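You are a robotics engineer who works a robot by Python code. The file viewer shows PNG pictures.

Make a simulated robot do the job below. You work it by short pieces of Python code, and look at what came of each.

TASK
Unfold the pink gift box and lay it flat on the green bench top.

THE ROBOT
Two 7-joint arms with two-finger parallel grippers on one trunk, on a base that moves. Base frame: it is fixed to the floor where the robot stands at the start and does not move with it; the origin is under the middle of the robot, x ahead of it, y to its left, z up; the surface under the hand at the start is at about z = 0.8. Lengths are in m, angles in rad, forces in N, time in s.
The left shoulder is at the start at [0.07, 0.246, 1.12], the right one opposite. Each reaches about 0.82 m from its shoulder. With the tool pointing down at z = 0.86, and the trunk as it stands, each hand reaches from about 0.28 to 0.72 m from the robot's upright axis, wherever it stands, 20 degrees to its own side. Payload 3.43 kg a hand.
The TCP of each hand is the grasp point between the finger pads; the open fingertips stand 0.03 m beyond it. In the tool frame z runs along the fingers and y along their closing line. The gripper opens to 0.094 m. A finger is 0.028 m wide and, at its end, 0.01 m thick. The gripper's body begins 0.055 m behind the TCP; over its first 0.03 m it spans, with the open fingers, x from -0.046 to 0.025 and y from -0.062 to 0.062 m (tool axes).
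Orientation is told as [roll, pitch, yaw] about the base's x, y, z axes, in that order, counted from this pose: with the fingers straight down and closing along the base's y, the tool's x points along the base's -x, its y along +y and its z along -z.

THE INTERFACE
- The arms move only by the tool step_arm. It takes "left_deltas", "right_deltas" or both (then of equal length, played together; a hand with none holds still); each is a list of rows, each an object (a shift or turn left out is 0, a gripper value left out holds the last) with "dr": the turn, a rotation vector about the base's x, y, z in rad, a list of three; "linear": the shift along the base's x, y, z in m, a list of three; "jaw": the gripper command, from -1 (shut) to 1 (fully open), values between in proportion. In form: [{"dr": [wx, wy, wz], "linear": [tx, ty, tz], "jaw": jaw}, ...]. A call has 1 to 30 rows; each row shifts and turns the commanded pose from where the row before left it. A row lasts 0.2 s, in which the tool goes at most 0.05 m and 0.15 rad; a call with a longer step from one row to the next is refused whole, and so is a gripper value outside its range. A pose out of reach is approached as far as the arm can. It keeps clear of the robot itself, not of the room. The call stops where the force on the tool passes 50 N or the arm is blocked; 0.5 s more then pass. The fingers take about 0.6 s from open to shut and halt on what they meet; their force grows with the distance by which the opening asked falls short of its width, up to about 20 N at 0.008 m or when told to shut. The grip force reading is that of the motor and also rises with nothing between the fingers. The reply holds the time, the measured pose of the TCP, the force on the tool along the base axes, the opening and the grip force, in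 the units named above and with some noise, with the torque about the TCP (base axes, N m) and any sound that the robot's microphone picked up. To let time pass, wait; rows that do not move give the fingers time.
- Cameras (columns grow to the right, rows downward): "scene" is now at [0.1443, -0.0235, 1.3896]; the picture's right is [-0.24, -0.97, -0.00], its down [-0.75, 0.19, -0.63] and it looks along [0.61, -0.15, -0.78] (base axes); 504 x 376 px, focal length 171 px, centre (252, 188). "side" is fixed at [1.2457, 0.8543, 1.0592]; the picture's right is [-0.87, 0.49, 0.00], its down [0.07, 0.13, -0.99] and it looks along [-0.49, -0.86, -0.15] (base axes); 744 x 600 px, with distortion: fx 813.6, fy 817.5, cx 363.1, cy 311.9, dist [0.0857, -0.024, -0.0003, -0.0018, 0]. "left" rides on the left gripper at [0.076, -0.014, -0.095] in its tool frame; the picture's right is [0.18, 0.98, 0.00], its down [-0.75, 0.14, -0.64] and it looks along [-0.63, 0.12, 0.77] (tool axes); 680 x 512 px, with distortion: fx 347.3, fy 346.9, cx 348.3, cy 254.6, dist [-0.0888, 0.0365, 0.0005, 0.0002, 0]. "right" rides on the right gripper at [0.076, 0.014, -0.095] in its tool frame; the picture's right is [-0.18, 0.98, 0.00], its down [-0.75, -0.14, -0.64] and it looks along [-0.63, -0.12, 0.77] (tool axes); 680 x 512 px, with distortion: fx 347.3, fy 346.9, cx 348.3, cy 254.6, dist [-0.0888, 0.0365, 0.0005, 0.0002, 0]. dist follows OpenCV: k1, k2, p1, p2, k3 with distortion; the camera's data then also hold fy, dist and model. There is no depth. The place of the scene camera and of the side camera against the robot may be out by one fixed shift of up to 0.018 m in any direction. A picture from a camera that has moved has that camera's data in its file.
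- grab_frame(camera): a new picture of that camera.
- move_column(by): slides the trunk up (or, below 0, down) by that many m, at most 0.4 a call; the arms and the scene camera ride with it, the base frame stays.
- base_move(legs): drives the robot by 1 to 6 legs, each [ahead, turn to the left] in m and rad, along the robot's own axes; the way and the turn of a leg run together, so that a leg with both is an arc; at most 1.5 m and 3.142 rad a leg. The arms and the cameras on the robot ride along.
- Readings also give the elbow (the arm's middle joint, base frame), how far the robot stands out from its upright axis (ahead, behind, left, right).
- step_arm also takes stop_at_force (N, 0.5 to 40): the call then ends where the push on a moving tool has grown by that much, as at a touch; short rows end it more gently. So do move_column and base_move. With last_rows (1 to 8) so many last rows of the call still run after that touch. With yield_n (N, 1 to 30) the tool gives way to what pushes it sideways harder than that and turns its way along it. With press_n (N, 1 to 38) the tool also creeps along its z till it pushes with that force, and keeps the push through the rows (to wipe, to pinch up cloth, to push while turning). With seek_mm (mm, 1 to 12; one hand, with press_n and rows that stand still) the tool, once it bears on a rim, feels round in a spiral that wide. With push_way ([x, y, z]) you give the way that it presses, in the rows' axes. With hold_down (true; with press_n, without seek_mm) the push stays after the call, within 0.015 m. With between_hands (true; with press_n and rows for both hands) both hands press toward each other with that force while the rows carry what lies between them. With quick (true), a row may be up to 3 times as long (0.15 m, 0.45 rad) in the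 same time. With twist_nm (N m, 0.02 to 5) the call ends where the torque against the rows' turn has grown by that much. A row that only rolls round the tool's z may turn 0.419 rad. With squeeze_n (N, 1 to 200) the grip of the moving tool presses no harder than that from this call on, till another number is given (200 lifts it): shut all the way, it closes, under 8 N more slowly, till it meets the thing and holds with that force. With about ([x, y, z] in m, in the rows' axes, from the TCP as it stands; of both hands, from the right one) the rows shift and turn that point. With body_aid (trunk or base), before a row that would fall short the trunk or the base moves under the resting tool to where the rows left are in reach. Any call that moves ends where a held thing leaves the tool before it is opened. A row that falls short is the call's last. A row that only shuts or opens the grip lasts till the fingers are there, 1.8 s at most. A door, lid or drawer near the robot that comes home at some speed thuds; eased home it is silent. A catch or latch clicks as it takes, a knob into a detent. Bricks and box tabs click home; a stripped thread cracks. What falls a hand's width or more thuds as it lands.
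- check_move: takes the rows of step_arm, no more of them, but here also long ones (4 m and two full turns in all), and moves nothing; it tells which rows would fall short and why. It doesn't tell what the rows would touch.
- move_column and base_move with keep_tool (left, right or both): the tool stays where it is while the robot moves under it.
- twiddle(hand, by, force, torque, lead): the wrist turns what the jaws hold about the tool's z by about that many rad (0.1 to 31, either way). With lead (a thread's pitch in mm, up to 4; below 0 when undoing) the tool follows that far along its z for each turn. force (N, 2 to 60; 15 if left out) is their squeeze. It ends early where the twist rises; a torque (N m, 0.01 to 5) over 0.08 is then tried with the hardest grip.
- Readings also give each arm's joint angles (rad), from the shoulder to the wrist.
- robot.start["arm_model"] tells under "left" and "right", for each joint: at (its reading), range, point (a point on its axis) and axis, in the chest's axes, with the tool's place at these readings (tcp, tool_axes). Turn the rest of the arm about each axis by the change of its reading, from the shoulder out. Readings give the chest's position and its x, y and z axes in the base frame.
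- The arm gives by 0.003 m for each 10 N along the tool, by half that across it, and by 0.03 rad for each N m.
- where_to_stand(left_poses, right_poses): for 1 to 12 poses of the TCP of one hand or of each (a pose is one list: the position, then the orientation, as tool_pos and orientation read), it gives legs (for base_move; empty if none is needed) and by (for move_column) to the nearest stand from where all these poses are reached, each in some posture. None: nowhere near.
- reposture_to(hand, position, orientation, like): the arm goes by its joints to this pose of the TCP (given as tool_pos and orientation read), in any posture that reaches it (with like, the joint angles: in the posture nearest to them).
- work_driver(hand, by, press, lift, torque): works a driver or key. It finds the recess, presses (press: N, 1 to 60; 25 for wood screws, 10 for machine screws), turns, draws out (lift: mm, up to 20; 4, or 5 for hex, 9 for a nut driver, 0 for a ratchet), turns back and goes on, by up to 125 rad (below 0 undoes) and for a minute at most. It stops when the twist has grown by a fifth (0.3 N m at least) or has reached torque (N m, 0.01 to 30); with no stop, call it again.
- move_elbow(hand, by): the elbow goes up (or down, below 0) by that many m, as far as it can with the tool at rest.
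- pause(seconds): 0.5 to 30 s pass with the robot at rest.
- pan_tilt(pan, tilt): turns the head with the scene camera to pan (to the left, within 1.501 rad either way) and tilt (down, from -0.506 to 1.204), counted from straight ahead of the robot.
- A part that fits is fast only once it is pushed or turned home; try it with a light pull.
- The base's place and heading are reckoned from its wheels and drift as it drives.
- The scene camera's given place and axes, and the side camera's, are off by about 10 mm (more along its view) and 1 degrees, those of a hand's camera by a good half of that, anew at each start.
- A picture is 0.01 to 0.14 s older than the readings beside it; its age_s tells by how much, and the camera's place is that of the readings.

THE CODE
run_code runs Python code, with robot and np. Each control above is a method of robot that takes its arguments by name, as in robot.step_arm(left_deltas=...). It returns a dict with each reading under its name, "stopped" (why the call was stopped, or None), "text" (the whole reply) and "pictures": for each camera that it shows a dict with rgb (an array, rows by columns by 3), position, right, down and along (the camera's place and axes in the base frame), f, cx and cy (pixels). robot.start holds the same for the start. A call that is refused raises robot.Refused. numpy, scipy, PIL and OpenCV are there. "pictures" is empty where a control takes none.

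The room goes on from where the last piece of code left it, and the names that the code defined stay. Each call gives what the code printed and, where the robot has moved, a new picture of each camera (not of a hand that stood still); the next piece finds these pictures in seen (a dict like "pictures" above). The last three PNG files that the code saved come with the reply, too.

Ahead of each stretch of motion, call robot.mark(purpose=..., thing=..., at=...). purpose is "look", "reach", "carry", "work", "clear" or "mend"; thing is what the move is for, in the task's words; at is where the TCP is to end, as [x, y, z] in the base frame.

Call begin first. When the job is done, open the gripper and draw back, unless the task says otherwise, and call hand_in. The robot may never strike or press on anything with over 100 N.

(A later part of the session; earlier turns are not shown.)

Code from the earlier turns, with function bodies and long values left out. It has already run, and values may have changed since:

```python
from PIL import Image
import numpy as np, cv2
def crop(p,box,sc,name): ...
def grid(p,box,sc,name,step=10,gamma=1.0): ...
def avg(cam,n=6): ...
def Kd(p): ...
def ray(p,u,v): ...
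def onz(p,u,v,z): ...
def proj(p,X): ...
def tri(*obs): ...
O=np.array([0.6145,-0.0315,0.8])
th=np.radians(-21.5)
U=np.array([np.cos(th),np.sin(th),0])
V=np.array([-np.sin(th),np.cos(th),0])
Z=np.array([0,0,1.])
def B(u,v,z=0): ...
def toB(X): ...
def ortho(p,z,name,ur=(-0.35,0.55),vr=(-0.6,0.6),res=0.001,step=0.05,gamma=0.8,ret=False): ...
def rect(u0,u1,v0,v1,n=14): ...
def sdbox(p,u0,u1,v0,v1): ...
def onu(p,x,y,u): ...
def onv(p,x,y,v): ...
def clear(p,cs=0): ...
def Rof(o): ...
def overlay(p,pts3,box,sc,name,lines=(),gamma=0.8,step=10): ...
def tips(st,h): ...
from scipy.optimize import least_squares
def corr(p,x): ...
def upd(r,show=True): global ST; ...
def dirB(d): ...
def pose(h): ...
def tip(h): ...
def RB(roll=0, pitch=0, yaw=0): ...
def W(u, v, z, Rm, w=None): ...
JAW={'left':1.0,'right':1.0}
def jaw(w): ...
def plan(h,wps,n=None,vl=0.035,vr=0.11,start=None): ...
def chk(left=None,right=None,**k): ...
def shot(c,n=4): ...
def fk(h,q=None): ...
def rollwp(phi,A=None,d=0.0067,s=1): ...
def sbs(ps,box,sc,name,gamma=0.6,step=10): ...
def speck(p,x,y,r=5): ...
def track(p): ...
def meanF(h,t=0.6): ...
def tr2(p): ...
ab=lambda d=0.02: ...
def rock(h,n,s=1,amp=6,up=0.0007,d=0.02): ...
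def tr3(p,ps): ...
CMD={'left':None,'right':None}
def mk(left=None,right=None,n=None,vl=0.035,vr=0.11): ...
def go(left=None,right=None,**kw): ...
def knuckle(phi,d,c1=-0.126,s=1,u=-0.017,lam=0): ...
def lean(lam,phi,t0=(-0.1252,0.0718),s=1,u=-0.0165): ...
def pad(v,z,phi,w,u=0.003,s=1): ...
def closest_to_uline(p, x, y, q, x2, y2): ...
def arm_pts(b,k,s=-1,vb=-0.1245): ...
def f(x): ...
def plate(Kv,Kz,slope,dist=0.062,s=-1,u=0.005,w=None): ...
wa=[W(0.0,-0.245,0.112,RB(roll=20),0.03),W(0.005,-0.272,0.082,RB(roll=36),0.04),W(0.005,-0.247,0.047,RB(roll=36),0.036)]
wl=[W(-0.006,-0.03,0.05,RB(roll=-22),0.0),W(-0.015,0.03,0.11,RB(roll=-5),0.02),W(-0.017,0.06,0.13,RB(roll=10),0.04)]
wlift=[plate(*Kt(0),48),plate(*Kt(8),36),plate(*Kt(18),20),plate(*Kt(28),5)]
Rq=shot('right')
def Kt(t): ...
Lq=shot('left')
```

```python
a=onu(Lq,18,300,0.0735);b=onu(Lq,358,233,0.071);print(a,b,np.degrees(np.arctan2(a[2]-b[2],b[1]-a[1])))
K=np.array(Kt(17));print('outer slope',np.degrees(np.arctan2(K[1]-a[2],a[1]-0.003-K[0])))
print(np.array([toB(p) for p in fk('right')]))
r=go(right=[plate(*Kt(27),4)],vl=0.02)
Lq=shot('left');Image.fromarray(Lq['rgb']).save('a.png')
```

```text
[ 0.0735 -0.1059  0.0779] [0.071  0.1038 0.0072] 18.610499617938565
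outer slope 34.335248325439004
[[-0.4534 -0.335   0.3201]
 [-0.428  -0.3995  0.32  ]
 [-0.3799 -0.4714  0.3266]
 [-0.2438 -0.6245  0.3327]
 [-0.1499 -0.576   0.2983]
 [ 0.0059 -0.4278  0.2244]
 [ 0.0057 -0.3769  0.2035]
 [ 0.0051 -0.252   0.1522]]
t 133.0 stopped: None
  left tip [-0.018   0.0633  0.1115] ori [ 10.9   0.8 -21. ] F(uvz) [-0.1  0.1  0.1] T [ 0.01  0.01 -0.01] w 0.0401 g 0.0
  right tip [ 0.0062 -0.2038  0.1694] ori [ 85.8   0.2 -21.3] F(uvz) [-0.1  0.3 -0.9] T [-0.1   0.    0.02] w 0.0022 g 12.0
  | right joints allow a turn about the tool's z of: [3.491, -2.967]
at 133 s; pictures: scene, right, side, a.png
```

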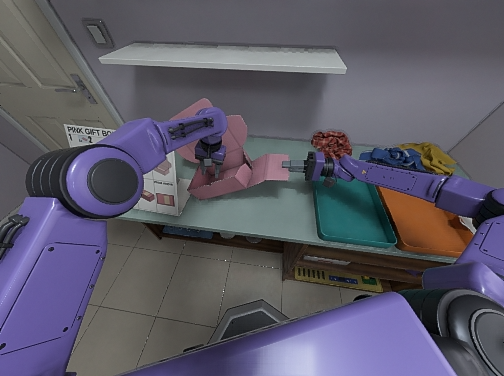

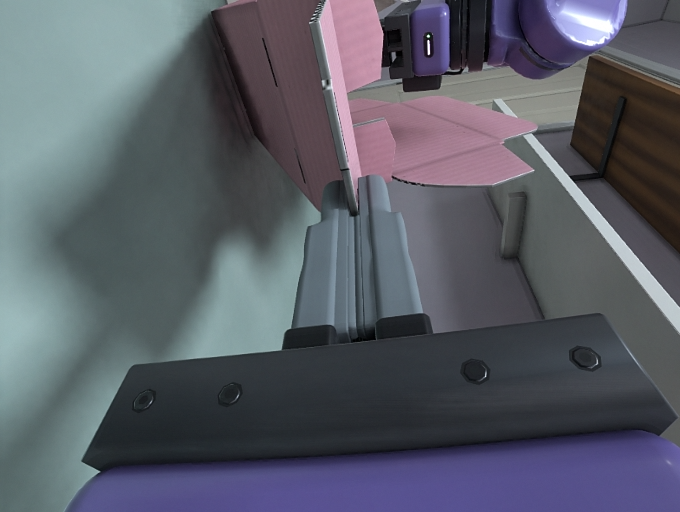

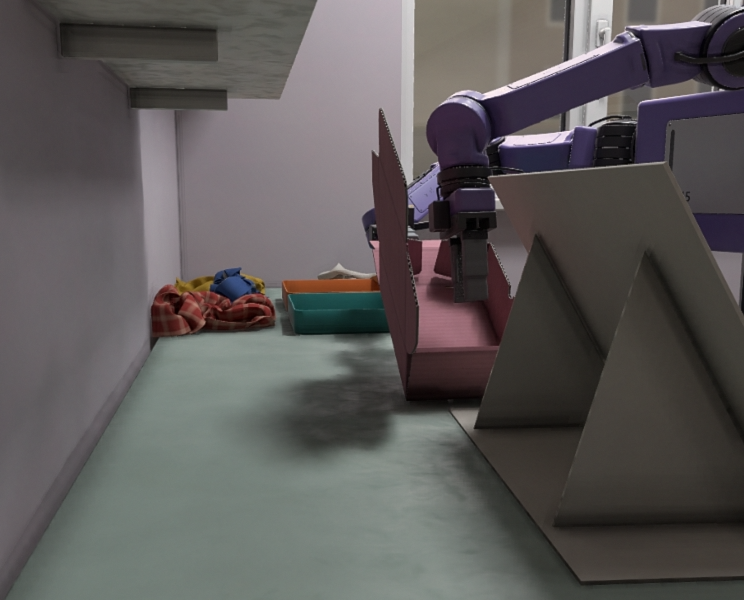

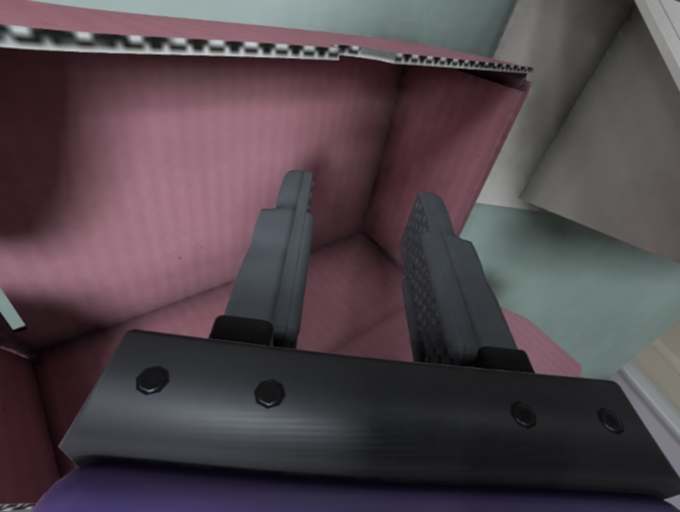

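```python
def Ks(t,sh): a=Kt(t); return a[0]-sh,a[1]
robot.mark(purpose='carry',thing='pink gift box',at=plate(*Ks(0,0.042),40)[0].tolist())
r=go(right=[plate(*Ks(27,0.002),-4)],n=3,show=False)
r=go(right=[plate(*Ks(18,0.018),12),plate(*Ks(8,0.033),28),plate(*Ks(-0.6,0.042),40)],vl=0.025)
t=toB(tip('right'))
robot.mark(purpose='clear',thing='right inner wall',at=W(0.0,-0.27,0.12,RB(roll=15))[0].tolist())
r=upd(robot.step_arm(right_deltas=[{'jaw':jaw(0.025)}]),False);JAW['right']=jaw(0.025)
r=go(right=[W(0.005,t[1]-0.025,t[2]+0.021,RB(roll=48),0.03),W(0.005,-0.26,0.125,RB(roll=20,pitch=-10),0.01),W(0.005,-0.20,0.125,RB(roll=5,pitch=-25),0.0)],vl=0.03)
Rq=shot('right');Lq=shot('left');Image.fromarray(Lq['rgb']).save('a.png')
```

```text
t 136.3 stopped: None
  left tip [-0.0179  0.0632  0.1117] ori [ 10.9   0.8 -21. ] F(uvz) [ 0.2 -0.9 -0.1] T [-0.   -0.04 -0.05] w 0.0401 g 0.1
  right tip [ 0.0067 -0.2791  0.0665] ori [ 49.9   0.2 -21.4] F(uvz) [ 0.4 -0.4 -0.7] T [-0.01 -0.03 -0.01] w 0.0022 g 12.5
  | right joints allow a turn about the tool's z of: [3.491, -3.491]
t 140.0 stopped: None
  left tip [-0.018   0.0631  0.1118] ori [ 11.1   0.8 -21. ] F(uvz) [-0.4 -0.5  0.6] T [0.   0.   0.03] w 0.0401 g 0.0
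  right tip [ 0.0065 -0.198   0.1254] ori [  5.5 -24.9 -24. ] F(uvz) [ 0.8 -0.7 -0.3] T [-0.05  0.01 -0.02] w 0.0002 g 7.4
  | right joints allow a turn about the tool's z of: [2.618, -4.887]
at 140 s; pictures: scene, right, side, a.png
```

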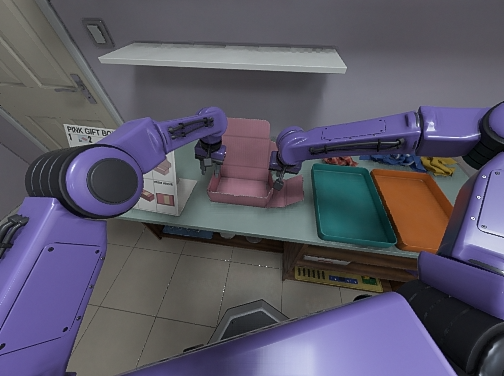

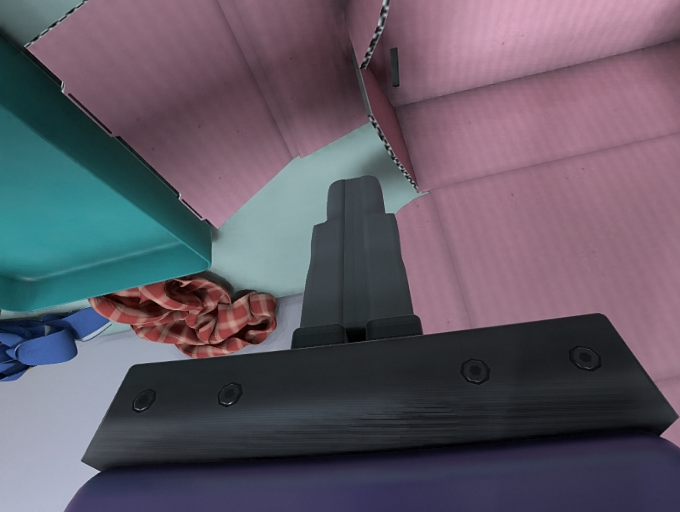

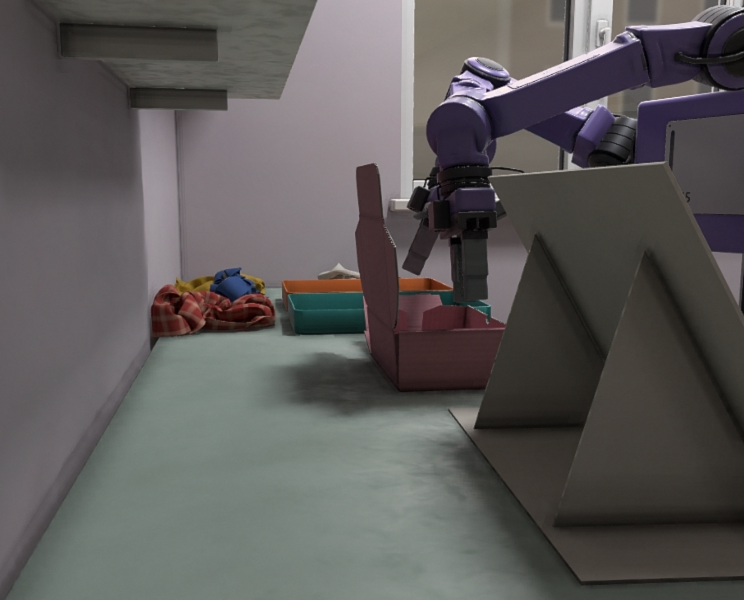

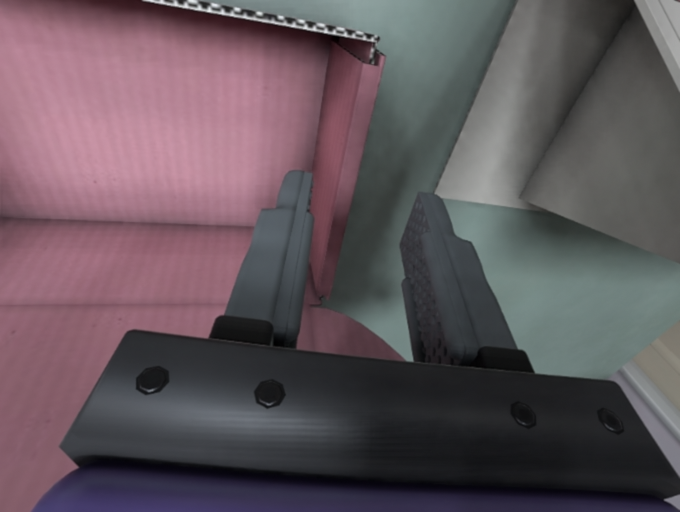

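```python
print('slot',[toB(onz(Rq,x,y,0.802)) for x,y in [(394,48),(396,85),(368,124),(400,103)]])
print('left top',[toB(onz(Lq,x,y,0.877)) for x,y in [(386,55),(363,62),(329,300),(319,299)]])
def fitarm(p,obs,vb0,u0,s=-1):
    def f(x):
        c1,c2,e=arm_pts(x[0],x[1],s,vb0+x[2]); P={'b':np.array([vb0+x[2],0.002]),'c1':c1,'c2':c2,'e':e}
        P3=[B(u0+du+x[3],*P[k]) for k,du,_ in obs]
        return np.r_[(proj(p,np.array(P3))-np.array([o[2] for o in obs])).ravel(),x[2:]/0.004]
    r=least_squares(f,[0.1,0.3,0,0]);print('b,c',np.degrees(r.x[:2]),r.x[2:],r.fun.round(1)); return r.x
x=fitarm(Rq,[('e',0.0655,(219,228)),('e',-0.0655,(27,47)),('c2',0.0655,(291,157)),('c1',0.072,(300,158)),('b',0.072,(368,124))],-0.163,0.003)
Sq=shot('scene',8);grid(Sq,(195,150,325,220),8,'a.png',10,0.8);grid(shot('side'),(340,270,520,400),6,'b.png',10,0.6)
```

```text
slot [array([ 0.0267, -0.156 ,  0.002 ]), array([ 0.0549, -0.1562,  0.002 ]), array([ 0.0845, -0.1798,  0.002 ]), array([ 0.0717, -0.154 ,  0.002 ])]
left top [array([-0.0715,  0.0698,  0.077 ]), array([-0.0674,  0.0609,  0.077 ]), array([0.0756, 0.0695, 0.077 ]), array([0.0745, 0.0626, 0.077 ])]
b,c [15.0518 23.6307] [-0.0027  0.0043] [-6.4 -1.5  0.3  6.8 -5.8 -0.8 -4.7 -1.1 17.3 -9.5 -0.7  1.1]
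at 140 s; pictures: a.png, b.png
```

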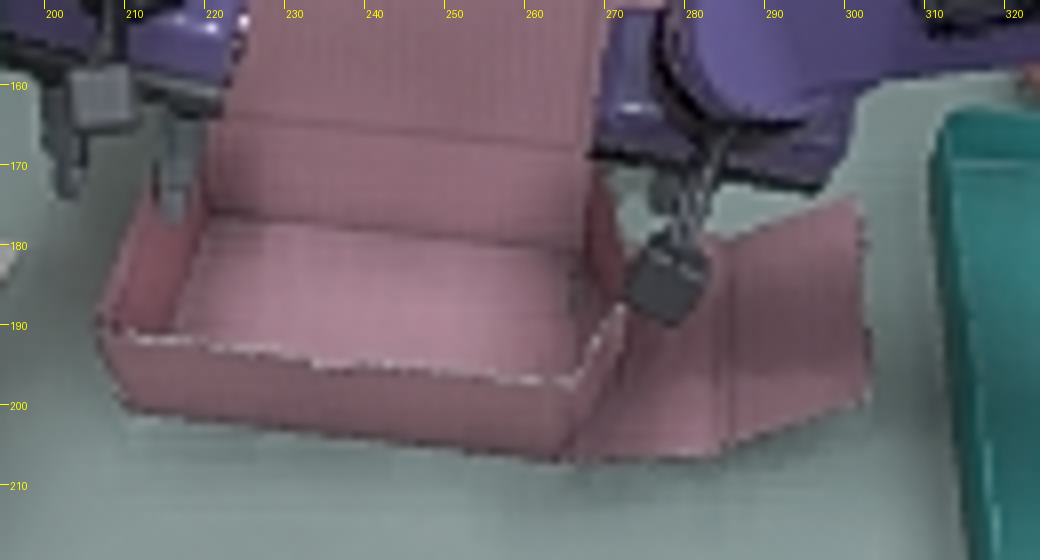

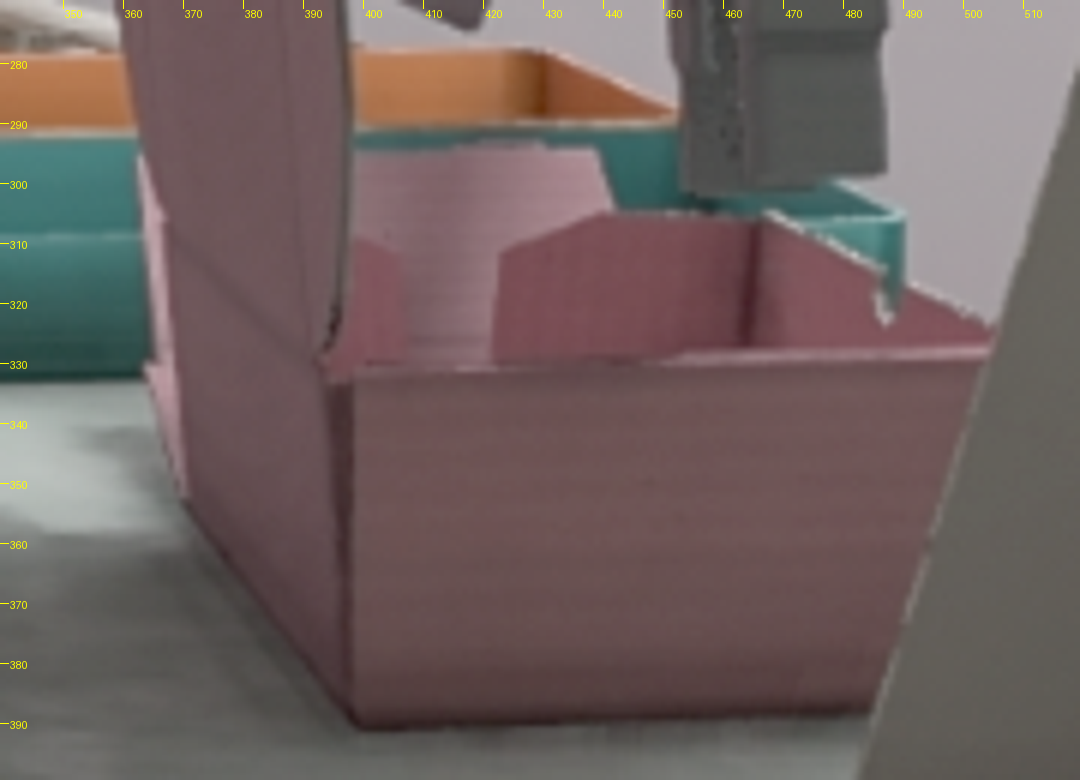

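```python
O0,U0,V0,th0=O.copy(),U.copy(),V.copy(),th
def setframe(u0,v0,al):
    global O,U,V,th
    O=O0+u0*U0+v0*V0; th=th0+np.radians(al); U=np.array([np.cos(th),np.sin(th),0]);V=np.array([-np.sin(th),np.cos(th),0])
def toBench(X): X=np.array(X)-O0; return np.array([X@U0,X@V0,X[2]])
setframe(0.002,-0.0475,0)
robot.mark(purpose='work',thing='right side of the pink gift box: press it flat',at=W(0,-0.235,0.003,RB())[0].tolist())
r=go(left=[W(-0.018,0.1131,0.09,RB(roll=2),0.032),W(-0.018,0.1131,0.056,RB(roll=0),0.02)],right=[W(0.0,-0.205,0.09,RB(pitch=-8),0.0),W(0.0,-0.222,0.045,RB(),0.0),W(0.0,-0.235,0.002,RB(),0.0)],vl=0.022)
r=upd(robot.step_arm(left_deltas=[{'jaw':-1}],squeeze_n=200));JAW['left']=-1
r=go(right=[W(0.0,-0.22,0.05,RB(pitch=-8),0.0),W(0.0,-0.175,0.10,RB(pitch=-15),0.0)],vl=0.03)
Rq=shot('right');Lq=shot('left');Sq=shot('scene',8);grid(Sq,(195,150,325,220),8,'a.png',10,0.8);grid(shot('side'),(340,270,520,400),6,'b.png',10,0.6)
```

```text
t 142.4 stopped: None
  left tip [-0.0199  0.1119  0.0562] ori [  0.1  -0.1 -21.5] F(uvz) [ 0.2 -0.3  0.5] T [0.03 0.   0.  ] w 0.0198 g 0.1
  right tip [ 0.0021 -0.2346  0.0028] ori [ -0.2   0.1 -21.7] F(uvz) [0.8 0.5 2.5] T [-0.   -0.05 -0.02] w 0.0002 g 7.3
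  | left joints allow a turn about the tool's z of: [3.84, -2.618]
  | right joints allow a turn about the tool's z of: [2.967, -4.538]
t 143.0 stopped: None
  left tip [-0.0197  0.1116  0.056 ] ori [  0.1  -0.1 -21.5] F(uvz) [-0.  -1.   0.2] T [-0.04 -0.15 -0.04] w 0.0093 g 19.8
  right tip [ 0.002  -0.2346  0.0028] ori [ -0.2   0.1 -21.5] F(uvz) [0.2 2.1 3. ] T [ 0.02 -0.02 -0.01] w 0.0002 g 6.9
  | left joints allow a turn about the tool's z of: [3.84, -2.618]
t 144.6 stopped: None
  left tip [-0.0192  0.1116  0.0557] ori [ -0.1  -0.1 -21.5] F(uvz) [-1.  -0.3  0.2] T [-0.16 -0.04 -0.02] w 0.0093 g 20.0
  right tip [-0.     -0.1748  0.0996] ori [ -0.1 -14.9 -21.5] F(uvz) [-0.2 -0.2  0.2] T [ 0.01 -0.03 -0.03] w 0.0002 g 7.2
  | right joints allow a turn about the tool's z of: [2.618, -4.887]
at 145 s; pictures: scene, right, left, side, a.png, b.png
```

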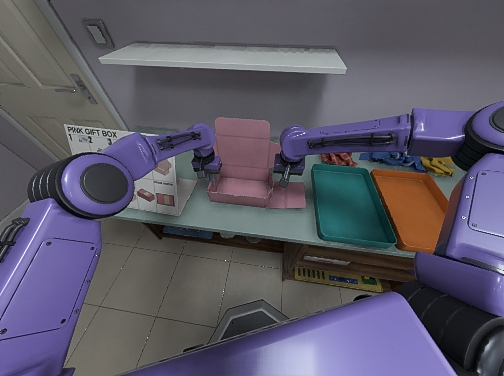

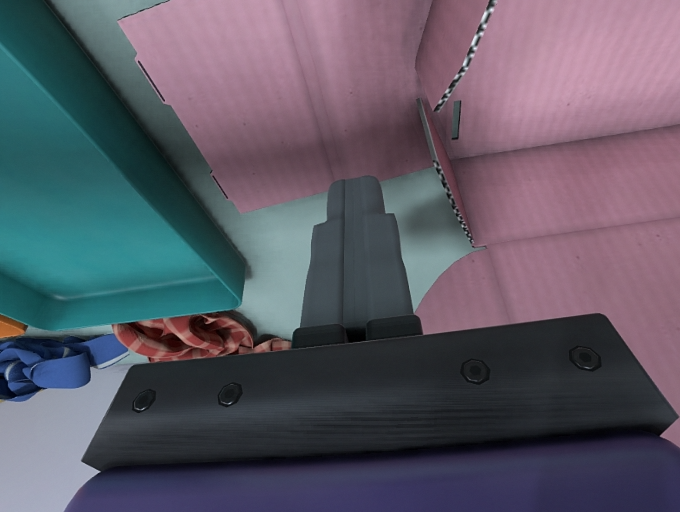

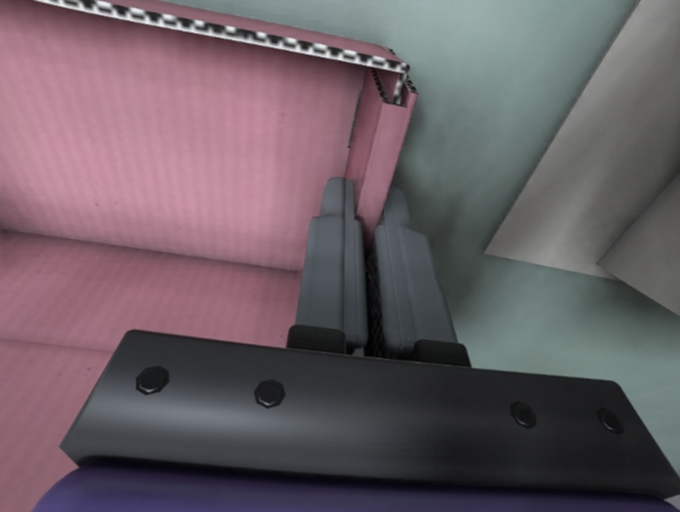

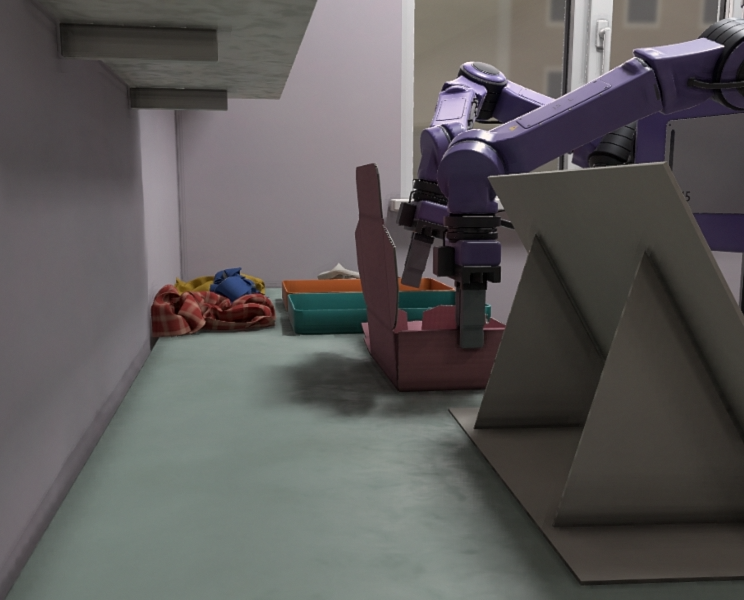

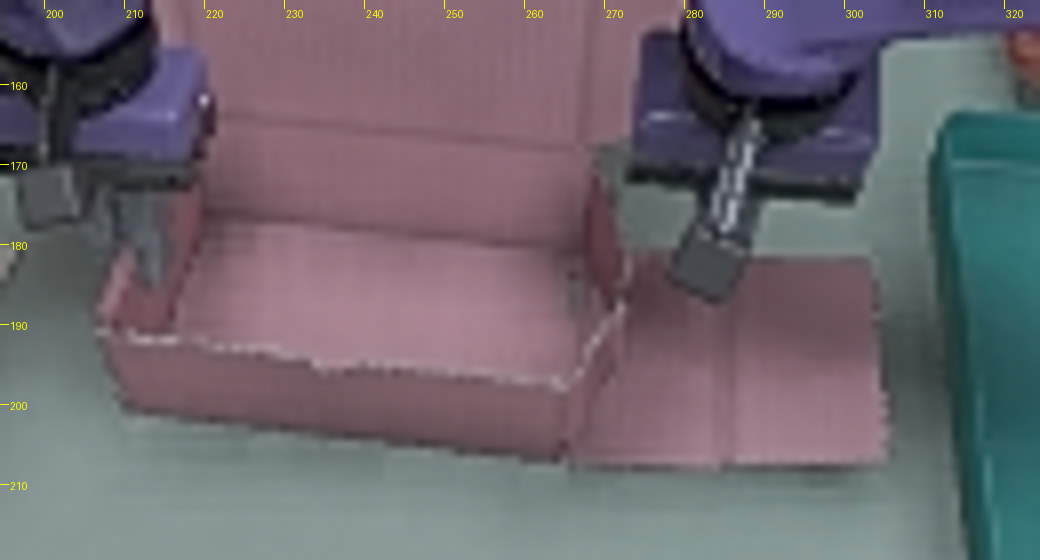

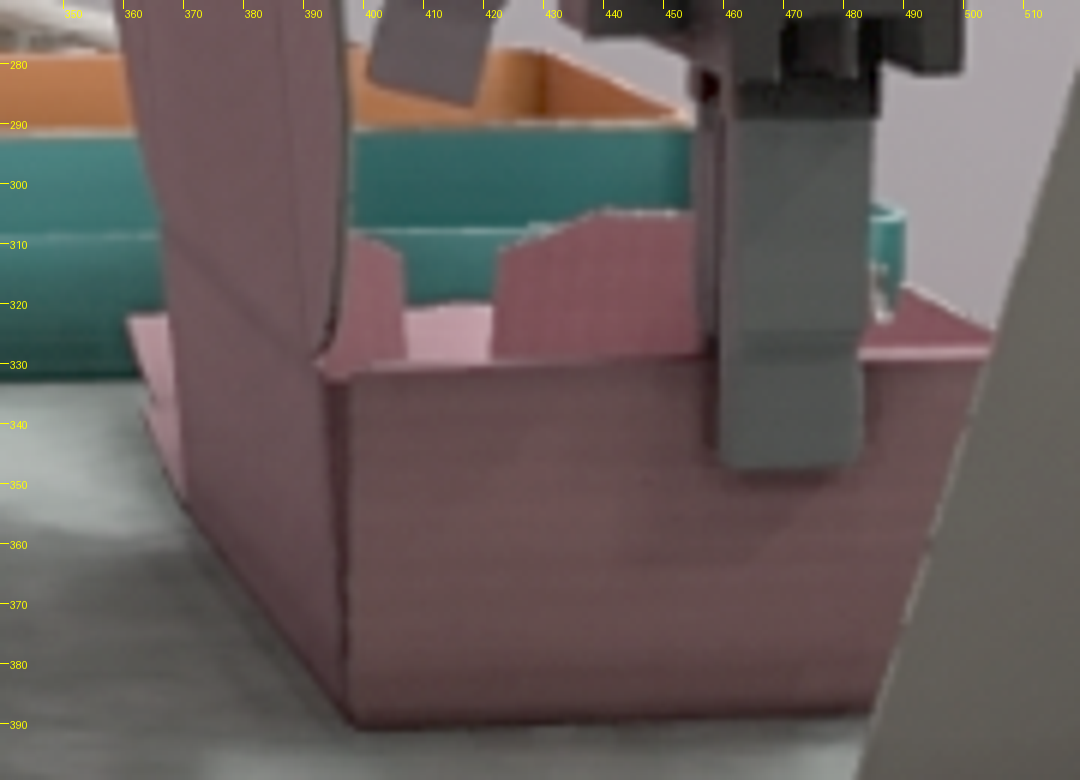

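```python
print('slot',[toB(onz(Rq,x,y,0.802)) for x,y in [(457,101),(455,139),(450,158)]])
x=fitarm(Rq,[('e',0.0655,(240,213)),('e',-0.0655,(117,22)),('c1',0.072,(337,187))],-0.1165,0.0)
print(arm_pts(x[0],x[1],-1,-0.1165))
print('ear pts',onu(Rq,473,246,0.076),[toB(onz(Rq,x,y,0.864)) for x,y in [(436,110),(436,160)]])
def Wc(u,v,z,p,w=0.0): return W(u,v,z,RB(pitch=p),w)
we=[Wc(0.012,-0.112,0.098,-28),Wc(0.03,-0.100,0.048,-35),Wc(0.038,-0.142,0.044,-35),Wc(0.058,-0.158,0.043,-35),Wc(0.079,-0.158,0.043,-35),
    Wc(0.03,-0.128,0.045,-20),Wc(-0.02,-0.120,0.046,-5),Wc(-0.035,-0.148,0.046,0),Wc(-0.055,-0.160,0.046,0),Wc(-0.078,-0.160,0.046,0),Wc(-0.045,-0.165,0.07,0)]
chk(right=we,vl=0.05,vr=0.15,n=30)
```

```text
slot [array([ 0.0236, -0.1092,  0.002 ]), array([ 0.0529, -0.1088,  0.002 ]), array([ 0.0694, -0.1114,  0.002 ])]
b,c [3.9546 7.7052] [-0.0021  0.0024] [-2.3 -1.4 -0.7  1.6  3.5 -1.2 -0.5  0.6]
(array([-0.1918,  0.0072]), array([-0.1984,  0.0081]), array([-0.2691,  0.0227]))
ear pts [ 0.076  -0.1132  0.0769] [array([-0.0145, -0.1354,  0.064 ]), array([ 0.0141, -0.135 ,  0.064 ])]
every row is in reach
at 145 s; pictures: scene, side
```

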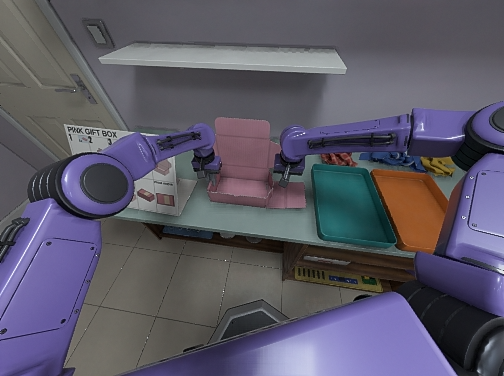

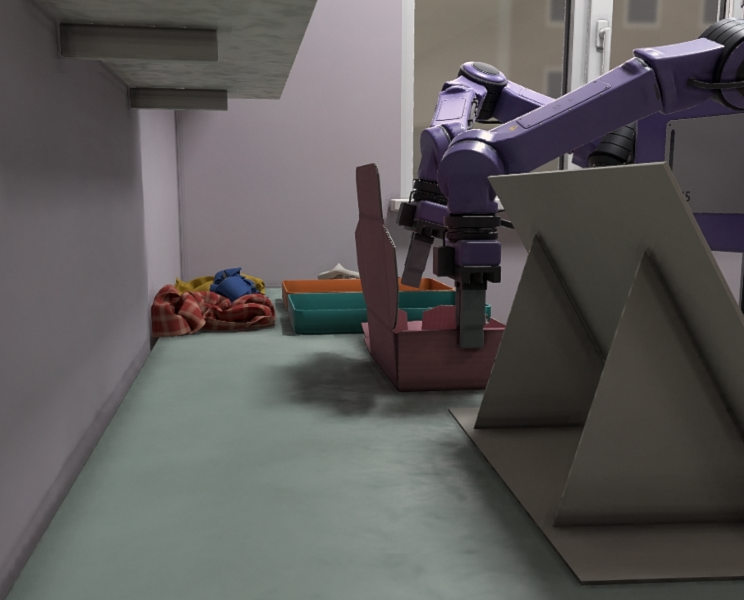

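```python
we=[Wc(0.012,-0.108,0.098,-28),Wc(0.03,-0.097,0.048,-35),Wc(0.038,-0.138,0.044,-35),Wc(0.058,-0.156,0.043,-35),Wc(0.078,-0.158,0.043,-35),
    Wc(0.03,-0.118,0.045,-20),Wc(-0.02,-0.110,0.046,-5),Wc(-0.035,-0.142,0.046,0),Wc(-0.055,-0.157,0.046,0),Wc(-0.077,-0.159,0.046,0)]
robot.mark(purpose='work',thing='right ears of the pink gift box: swing them out',at=we[-1][0].tolist())
r=go(right=we[:5],vl=0.022)
Rq=shot('right');Image.fromarray(Rq['rgb']).save('a.png')
r=go(right=we[5:],vl=0.022)
Rq=shot('right');Image.fromarray(Rq['rgb']).save('b.png')
robot.mark(purpose='clear',thing='right ears of the pink gift box',at=Wc(-0.06,-0.2,0.13,0)[0].tolist())
r=go(right=[Wc(-0.05,-0.165,0.07,0),Wc(-0.06,-0.2,0.13,0)],vl=0.03)
```

```text
t 147.7 stopped: None
  left tip [-0.019   0.1117  0.0557] ori [  0.   -0.2 -21.3] F(uvz) [ 0.8 -0.  -0.1] T [-0.13  0.09  0.15] w 0.0093 g 20.4
  right tip [ 0.0789 -0.1582  0.0437] ori [  0.2 -34.5 -21.6] F(uvz) [-0.6  1.   0. ] T [-0.01 -0.   -0.02] w 0.0002 g 7.3
  | right joints allow a turn about the tool's z of: [1.047, -5.061]
t 150.4 stopped: None
  left tip [-0.0193  0.1116  0.0557] ori [ -0.1  -0.2 -21.8] F(uvz) [-0.8  0.6  0.9] T [-0.08 -0.12 -0.12] w 0.0093 g 20.0
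  right tip [-0.0777 -0.1586  0.0464] ori [  0.   -0.1 -21.7] F(uvz) [-0.2  1.1  0. ] T [-0.01  0.01  0.  ] w 0.0002 g 7.5
  | right joints allow a turn about the tool's z of: [2.618, -4.887]
t 151.9 stopped: None
  left tip [-0.0192  0.1115  0.0557] ori [  0.1  -0.2 -21.4] F(uvz) [0.3 0.3 0.1] T [-0.1   0.07  0.02] w 0.0093 g 20.8
  right tip [-0.0591 -0.1991  0.1301] ori [  0.1   0.1 -21.7] F(uvz) [ 1.1 -0.   0.5] T [-0.    0.01  0.01] w 0.0002 g 7.1
  | right joints allow a turn about the tool's z of: [2.618, -5.411]
at 152 s; pictures: scene, right, side, a.png, b.png
```

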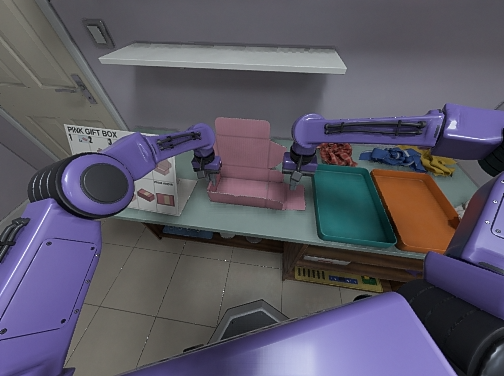

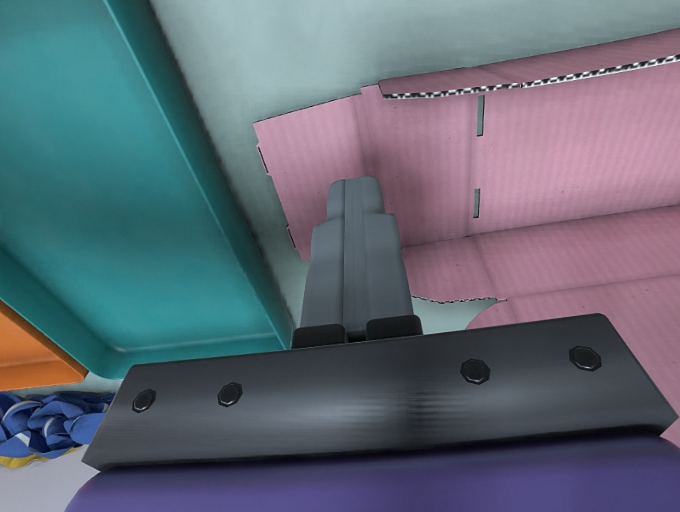

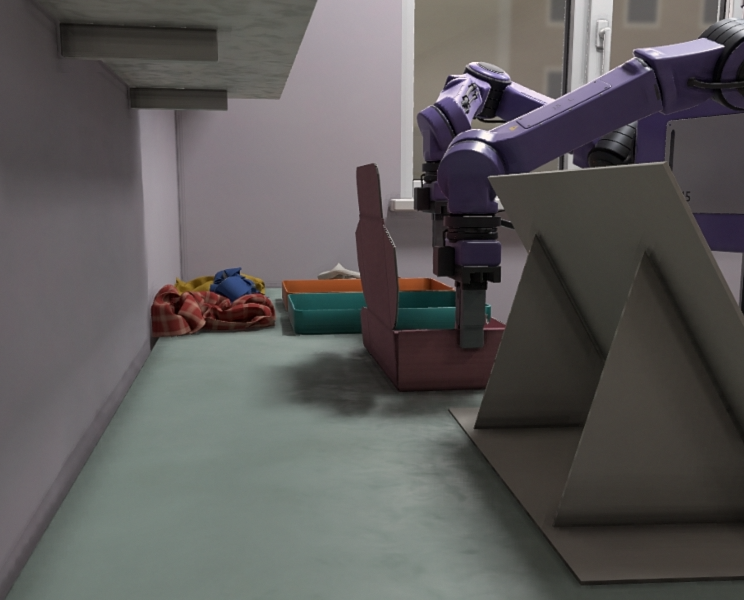

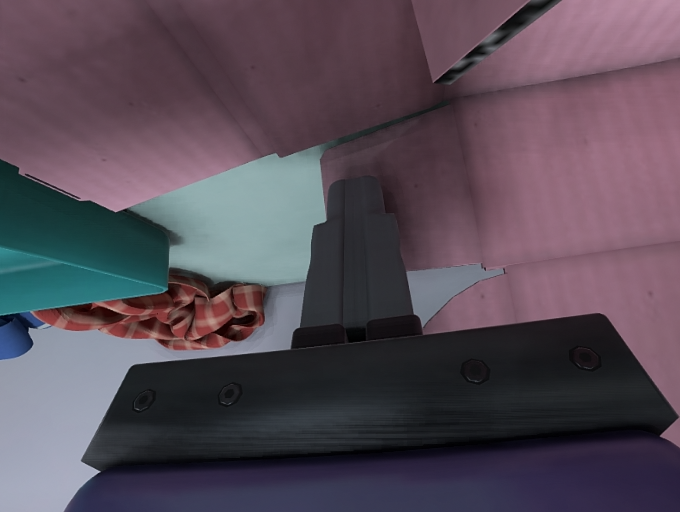

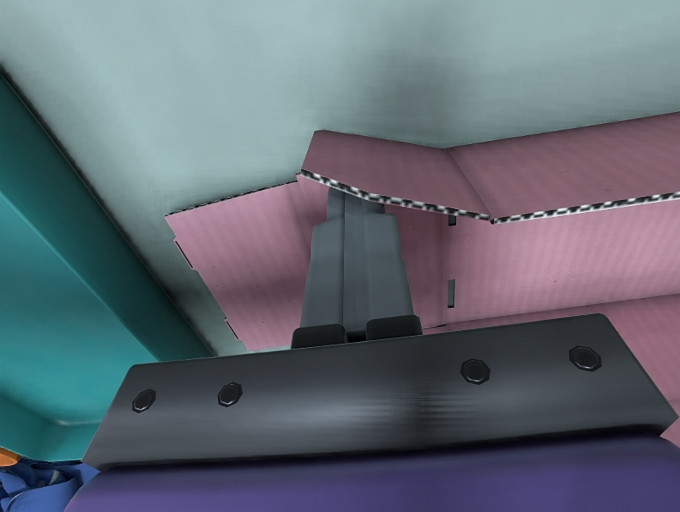

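```python
half=[(-0.147,0),(-0.147,0.152),(-0.135,0.178),(-0.074,0.178),(-0.072,0.192),(-0.0655,0.194),(-0.0655,0.2715),(-0.05,0.275),(0.05,0.275),(0.0655,0.2715),(0.0655,0.194),(0.072,0.192),(0.074,0.178),(0.135,0.178),(0.148,0.152),(0.15,0.12),(0.17,0.16),(0.21,0.184),(0.26,0.184),(0.288,0.115),(0.29,0.106),(0.355,0.106),(0.363,0.098),(0.363,0)]
poly=np.array(half+[(u,-v) for u,v in half[::-1]])
def dens(P,st=0.008):
    o=[]
    for a,b in zip(P,np.roll(P,-1,0)): n=max(1,int(np.linalg.norm(b-a)/st)); o+=[a+(b-a)*i/n for i in range(n)]
    return np.array(o)
BP=dens(poly)
def clear2(p,det=False):
    card=sdbox(np.stack([p[...,0]-0.04*(p[...,1]-0.1635).clip(0),p[...,1]+0.03*(p[...,0]-0.034).clip(None,0)],-1),-.165,.034,.1635,.6)
    d=[card,sdbox(p,-.175,.168,-.7,-.350),sdbox(p,.19,.45,-.8,-.385),0.41-p[...,0],p[...,0]+.19]
    return [round(float(x.min()),4) for x in d] if det else np.minimum.reduce(d).min(-1)
def place(P,u,v,a): c,s=np.cos(np.radians(a)),np.sin(np.radians(a)); return P@np.array([[c,s],[-s,c]])+np.array([u,v])
for a in range(40,95,5):
    q=place(BP,0,0,a);G=np.stack(np.meshgrid(np.arange(0.02,.16,.0025),np.arange(-.22,-0.04,.0025),indexing='ij'),-1).reshape(-1,2)
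    cl=clear2(q[None]+G[:,None]); i=cl.argmax(); print(a,G[i],clear2(q+G[i],True))
Sq=shot('scene',8); Rq=shot('right')
sv=(O.copy(),U.copy(),V.copy(),th); setframe(0,0,0); ortho(Sq,0,'a.png',ur=(-0.25,0.5),vr=(-0.6,0.5)); O,U,V,th=sv
```

```text
40 [ 0.055 -0.095] [0.0115, 0.0124, 0.0413, 0.0139, 0.0203]
45 [ 0.065 -0.11 ] [0.0386, 0.0187, 0.0367, 0.019, 0.0167]
50 [ 0.08 -0.11] [0.0387, 0.0222, 0.0503, 0.0206, 0.0199]
55 [ 0.09  -0.115] [0.0257, 0.0223, 0.0606, 0.0201, 0.02]
60 [ 0.1    -0.1275] [0.0187, 0.0183, 0.0517, 0.0207, 0.0221]
65 [ 0.115  -0.1425] [0.0187, 0.0187, 0.0449, 0.0184, 0.0313]
70 [ 0.1175 -0.16  ] [0.0163, 0.0143, 0.0349, 0.015, 0.03]
75 [ 0.11 -0.16] [0.0207, 0.0215, 0.0437, 0.0208, 0.0208]
80 [ 0.11   -0.1675] [0.0264, 0.0227, 0.0463, 0.0205, 0.0205]
85 [ 0.12   -0.1875] [0.0105, 0.0109, 0.0378, 0.0117, 0.0317]
90 [ 0.1 -0.2] [0.0007, 0.003, 0.038, 0.035, 0.015]
at 152 s; pictures: a.png
```

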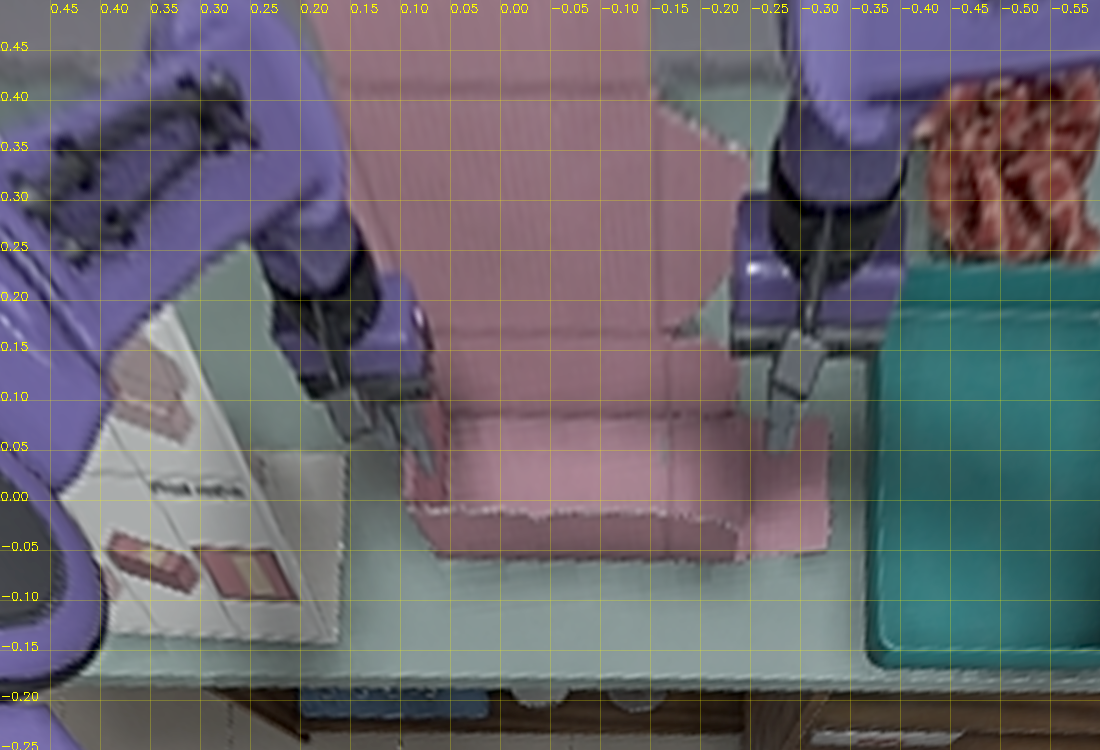

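```python
path=[(0.012,-0.048,12),(0.03,-0.056,24),(0.052,-0.072,35),(0.074,-0.095,45),(0.086,-0.113,53)]
now=dens(np.array([(-0.078,0.118),(0.085,0.185),(0.088,-0.185),(0.072,-0.192),(0.0655,-0.275),(-0.0655,-0.275),(-0.08,-0.18)]))
for c in path: print(c,clear2(place(now,*c),True))
wl=[];wr=[]
for i,c in enumerate(path):
    setframe(*c); f=(i+1)/len(path)
    wl.append(W(-0.018,0.1131,0.0575 if i<len(path)-1 else 0.056,RB()))
    wr.append(W(-0.06+0.05*f,-0.2+0.18*f,0.13-0.02*f,RB(roll=22*f),0.0))
RH=RB(roll=25)
chk(left=wl,right=wr+[W(-0.005,0.035,0.005,RH,0.0)],n=24)
print(robot.check_move(left_deltas=plan('left',wl+[W(-0.018,0.115,0.07,RB(roll=-35)),W(-0.018,0.118,0.072,RB(roll=-70)),W(-0.018,0.155,0.064,RB(roll=-71))],28,start=CMD['left']))['text'])
```

```text
(0.012, -0.048, 12) [0.0237, 0.0194, 0.0994, 0.2735, 0.1012]
(0.03, -0.056, 24) [0.016, 0.0161, 0.0907, 0.2083, 0.1007]
(0.052, -0.072, 35) [0.0358, 0.0152, 0.0606, 0.1466, 0.1104]
(0.074, -0.095, 45) [0.0685, 0.0436, 0.0492, 0.0952, 0.1254]
(0.086, -0.113, 53) [0.0986, 0.0635, 0.0542, 0.065, 0.1348]
every row is in reach
every row is in reach
at 152 s; pictures: scene, side
```

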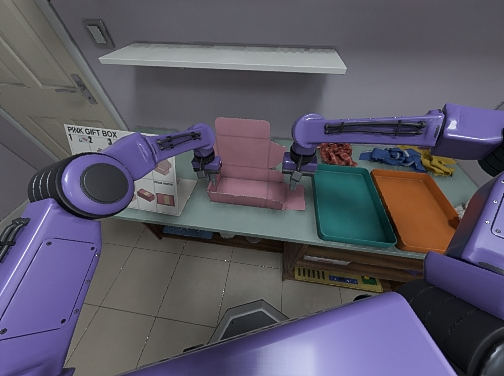

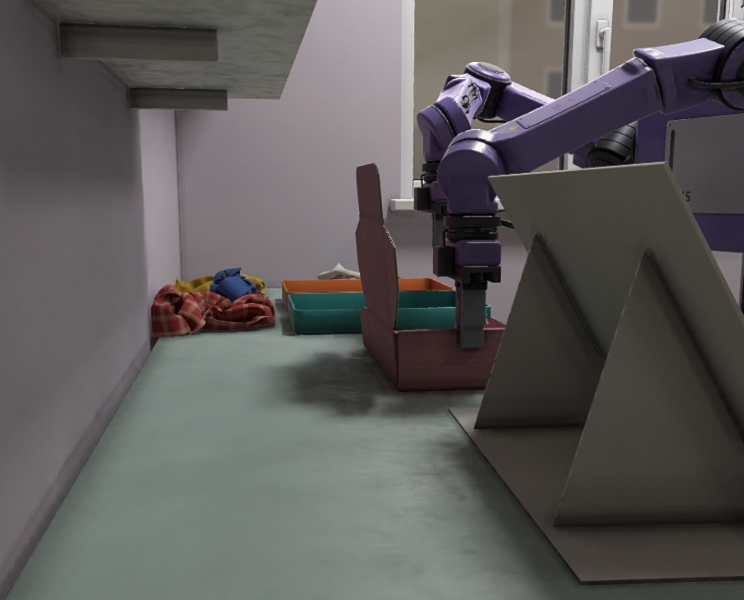

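```python
robot.mark(purpose='carry',thing='pink gift box, to where it can lie flat',at=wl[-1][0].tolist())
r=go(left=wl,right=wr,n=16)
Lq=shot('left');Rq=shot('right')
print('slots',[toB(onz(Rq,x,y,0.802)) for x,y in [(340,256)]])
print(np.array([toBench(p) for p in fk('right')]))
```

```text
t 155.7 stopped: None
  left tip [-0.0212  0.1139  0.0557] ori [-0.1  0.  31.3] F(uvz) [-1.  -0.2  0.4] T [-0.01 -0.12  0.1 ] w 0.0093 g 20.2
  right tip [-0.0101 -0.0223  0.1103] ori [21.5  0.3 30.5] F(uvz) [ 0.1 -0.6  0.1] T [0.02 0.02 0.03] w 0.0002 g 7.2
  | left joints allow a turn about the tool's z of: [5.061, -0.698]
  | right joints allow a turn about the tool's z of: [2.618, -3.316]
slots [array([ 0.0994, -0.014 ,  0.002 ])]
[[-0.4541 -0.3354  0.3199]
 [-0.4287 -0.3998  0.3199]
 [-0.3449 -0.3771  0.3218]
 [-0.1565 -0.2967  0.3168]
 [-0.0472 -0.2776  0.3226]
 [ 0.1595 -0.1831  0.3151]
 [ 0.1433 -0.1709  0.2639]
 [ 0.1037 -0.1411  0.1384]]
at 156 s; pictures: scene, right, left, side
```

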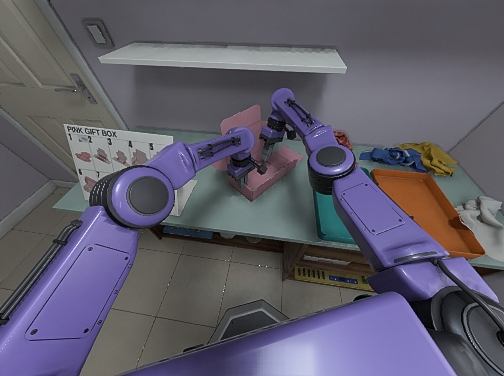

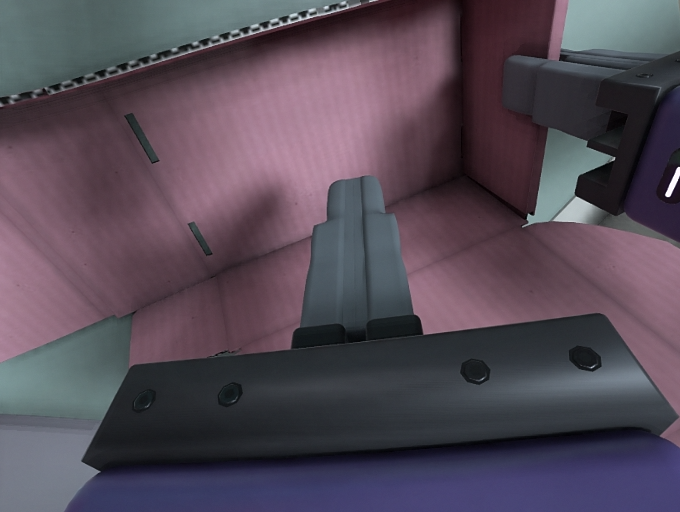

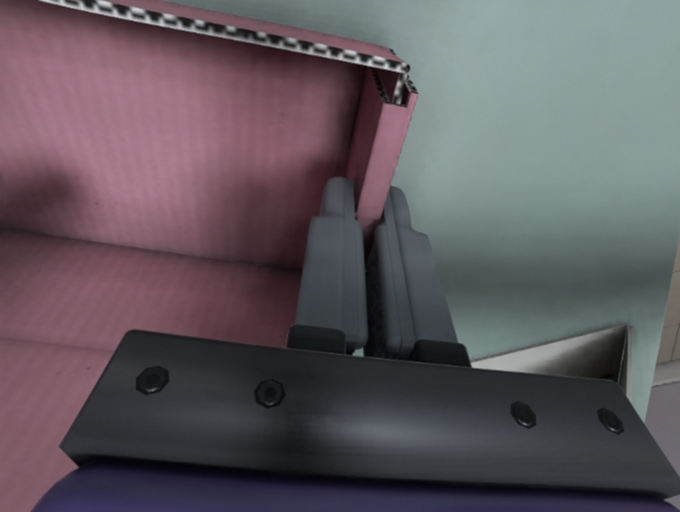

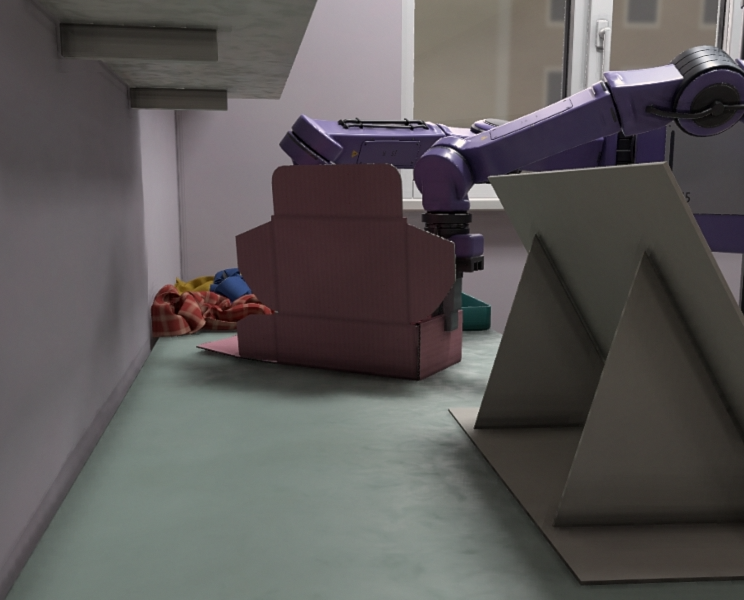

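```python
RH=RB(roll=27)
robot.mark(purpose='reach',thing='floor of the pink gift box',at=W(-0.007,0.037,0.006,RH)[0].tolist())
r=go(right=[W(-0.007,0.034,0.013,RH,0.0),W(-0.007,0.036,0.007,RH,0.0)],vl=0.025,show=False)
robot.mark(purpose='work',thing='hold the floor of the pink gift box down',at=W(-0.007,0.037,0.004,RH)[0].tolist())
r=upd(robot.step_arm(right_deltas=[{}]*7,press_n=35,hold_down=True,push_way=[0,0,-1]));CMD['right']=None
Rs=[shot('right',8)]
robot.mark(purpose='work',thing='left inner wall of the pink gift box: rock its tabs out',at=W(-0.02,0.114,0.066,RB(roll=-4))[0].tolist())
r=upd(robot.step_arm(left_deltas=[{'linear':(Z*0.003).tolist(),'dr':(-U*np.radians(1.55)).tolist()}]*3,about=(0.02*pose('left')[1][:,2]).tolist()));CMD['left']=None
Rs.append(shot('right',8))
grid(Rs[-1],(420,20,680,350),3,'a.png',10,0.5)
```

```text
t 159.2 stopped: None
  left tip [-0.0208  0.114   0.0556] ori [-0.3 -0.1 31.2] F(uvz) [ 8.7 -9.9 -5.9] T [-0.06  0.06 -0.05] w 0.0093 g 19.3
  right tip [-0.008   0.0343  0.0041] ori [27.2  0.1 30.7] F(uvz) [-6.9  2.9 35. ] T [0.25 0.22 0.06] w 0.0002 g 7.3
  | right joints allow a turn about the tool's z of: [2.967, -3.142]
t 160.3 stopped: None
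  left tip [-0.0211  0.1131  0.0555] ori [-4.  -0.5 31.2] F(uvz) [  7.3 -11.1 -23.2] T [ 0.26 -0.32  0.05] w 0.0098 g 20.0
  right tip [-0.0079  0.0343  0.0041] ori [27.1  0.1 30.8] F(uvz) [-8.1  4.2 35.3] T [0.3  0.14 0.1 ] w 0.0002 g 7.1
  | left joints allow a turn about the tool's z of: [5.061, -1.396]
at 160 s; pictures: scene, right, left, side, a.png
```

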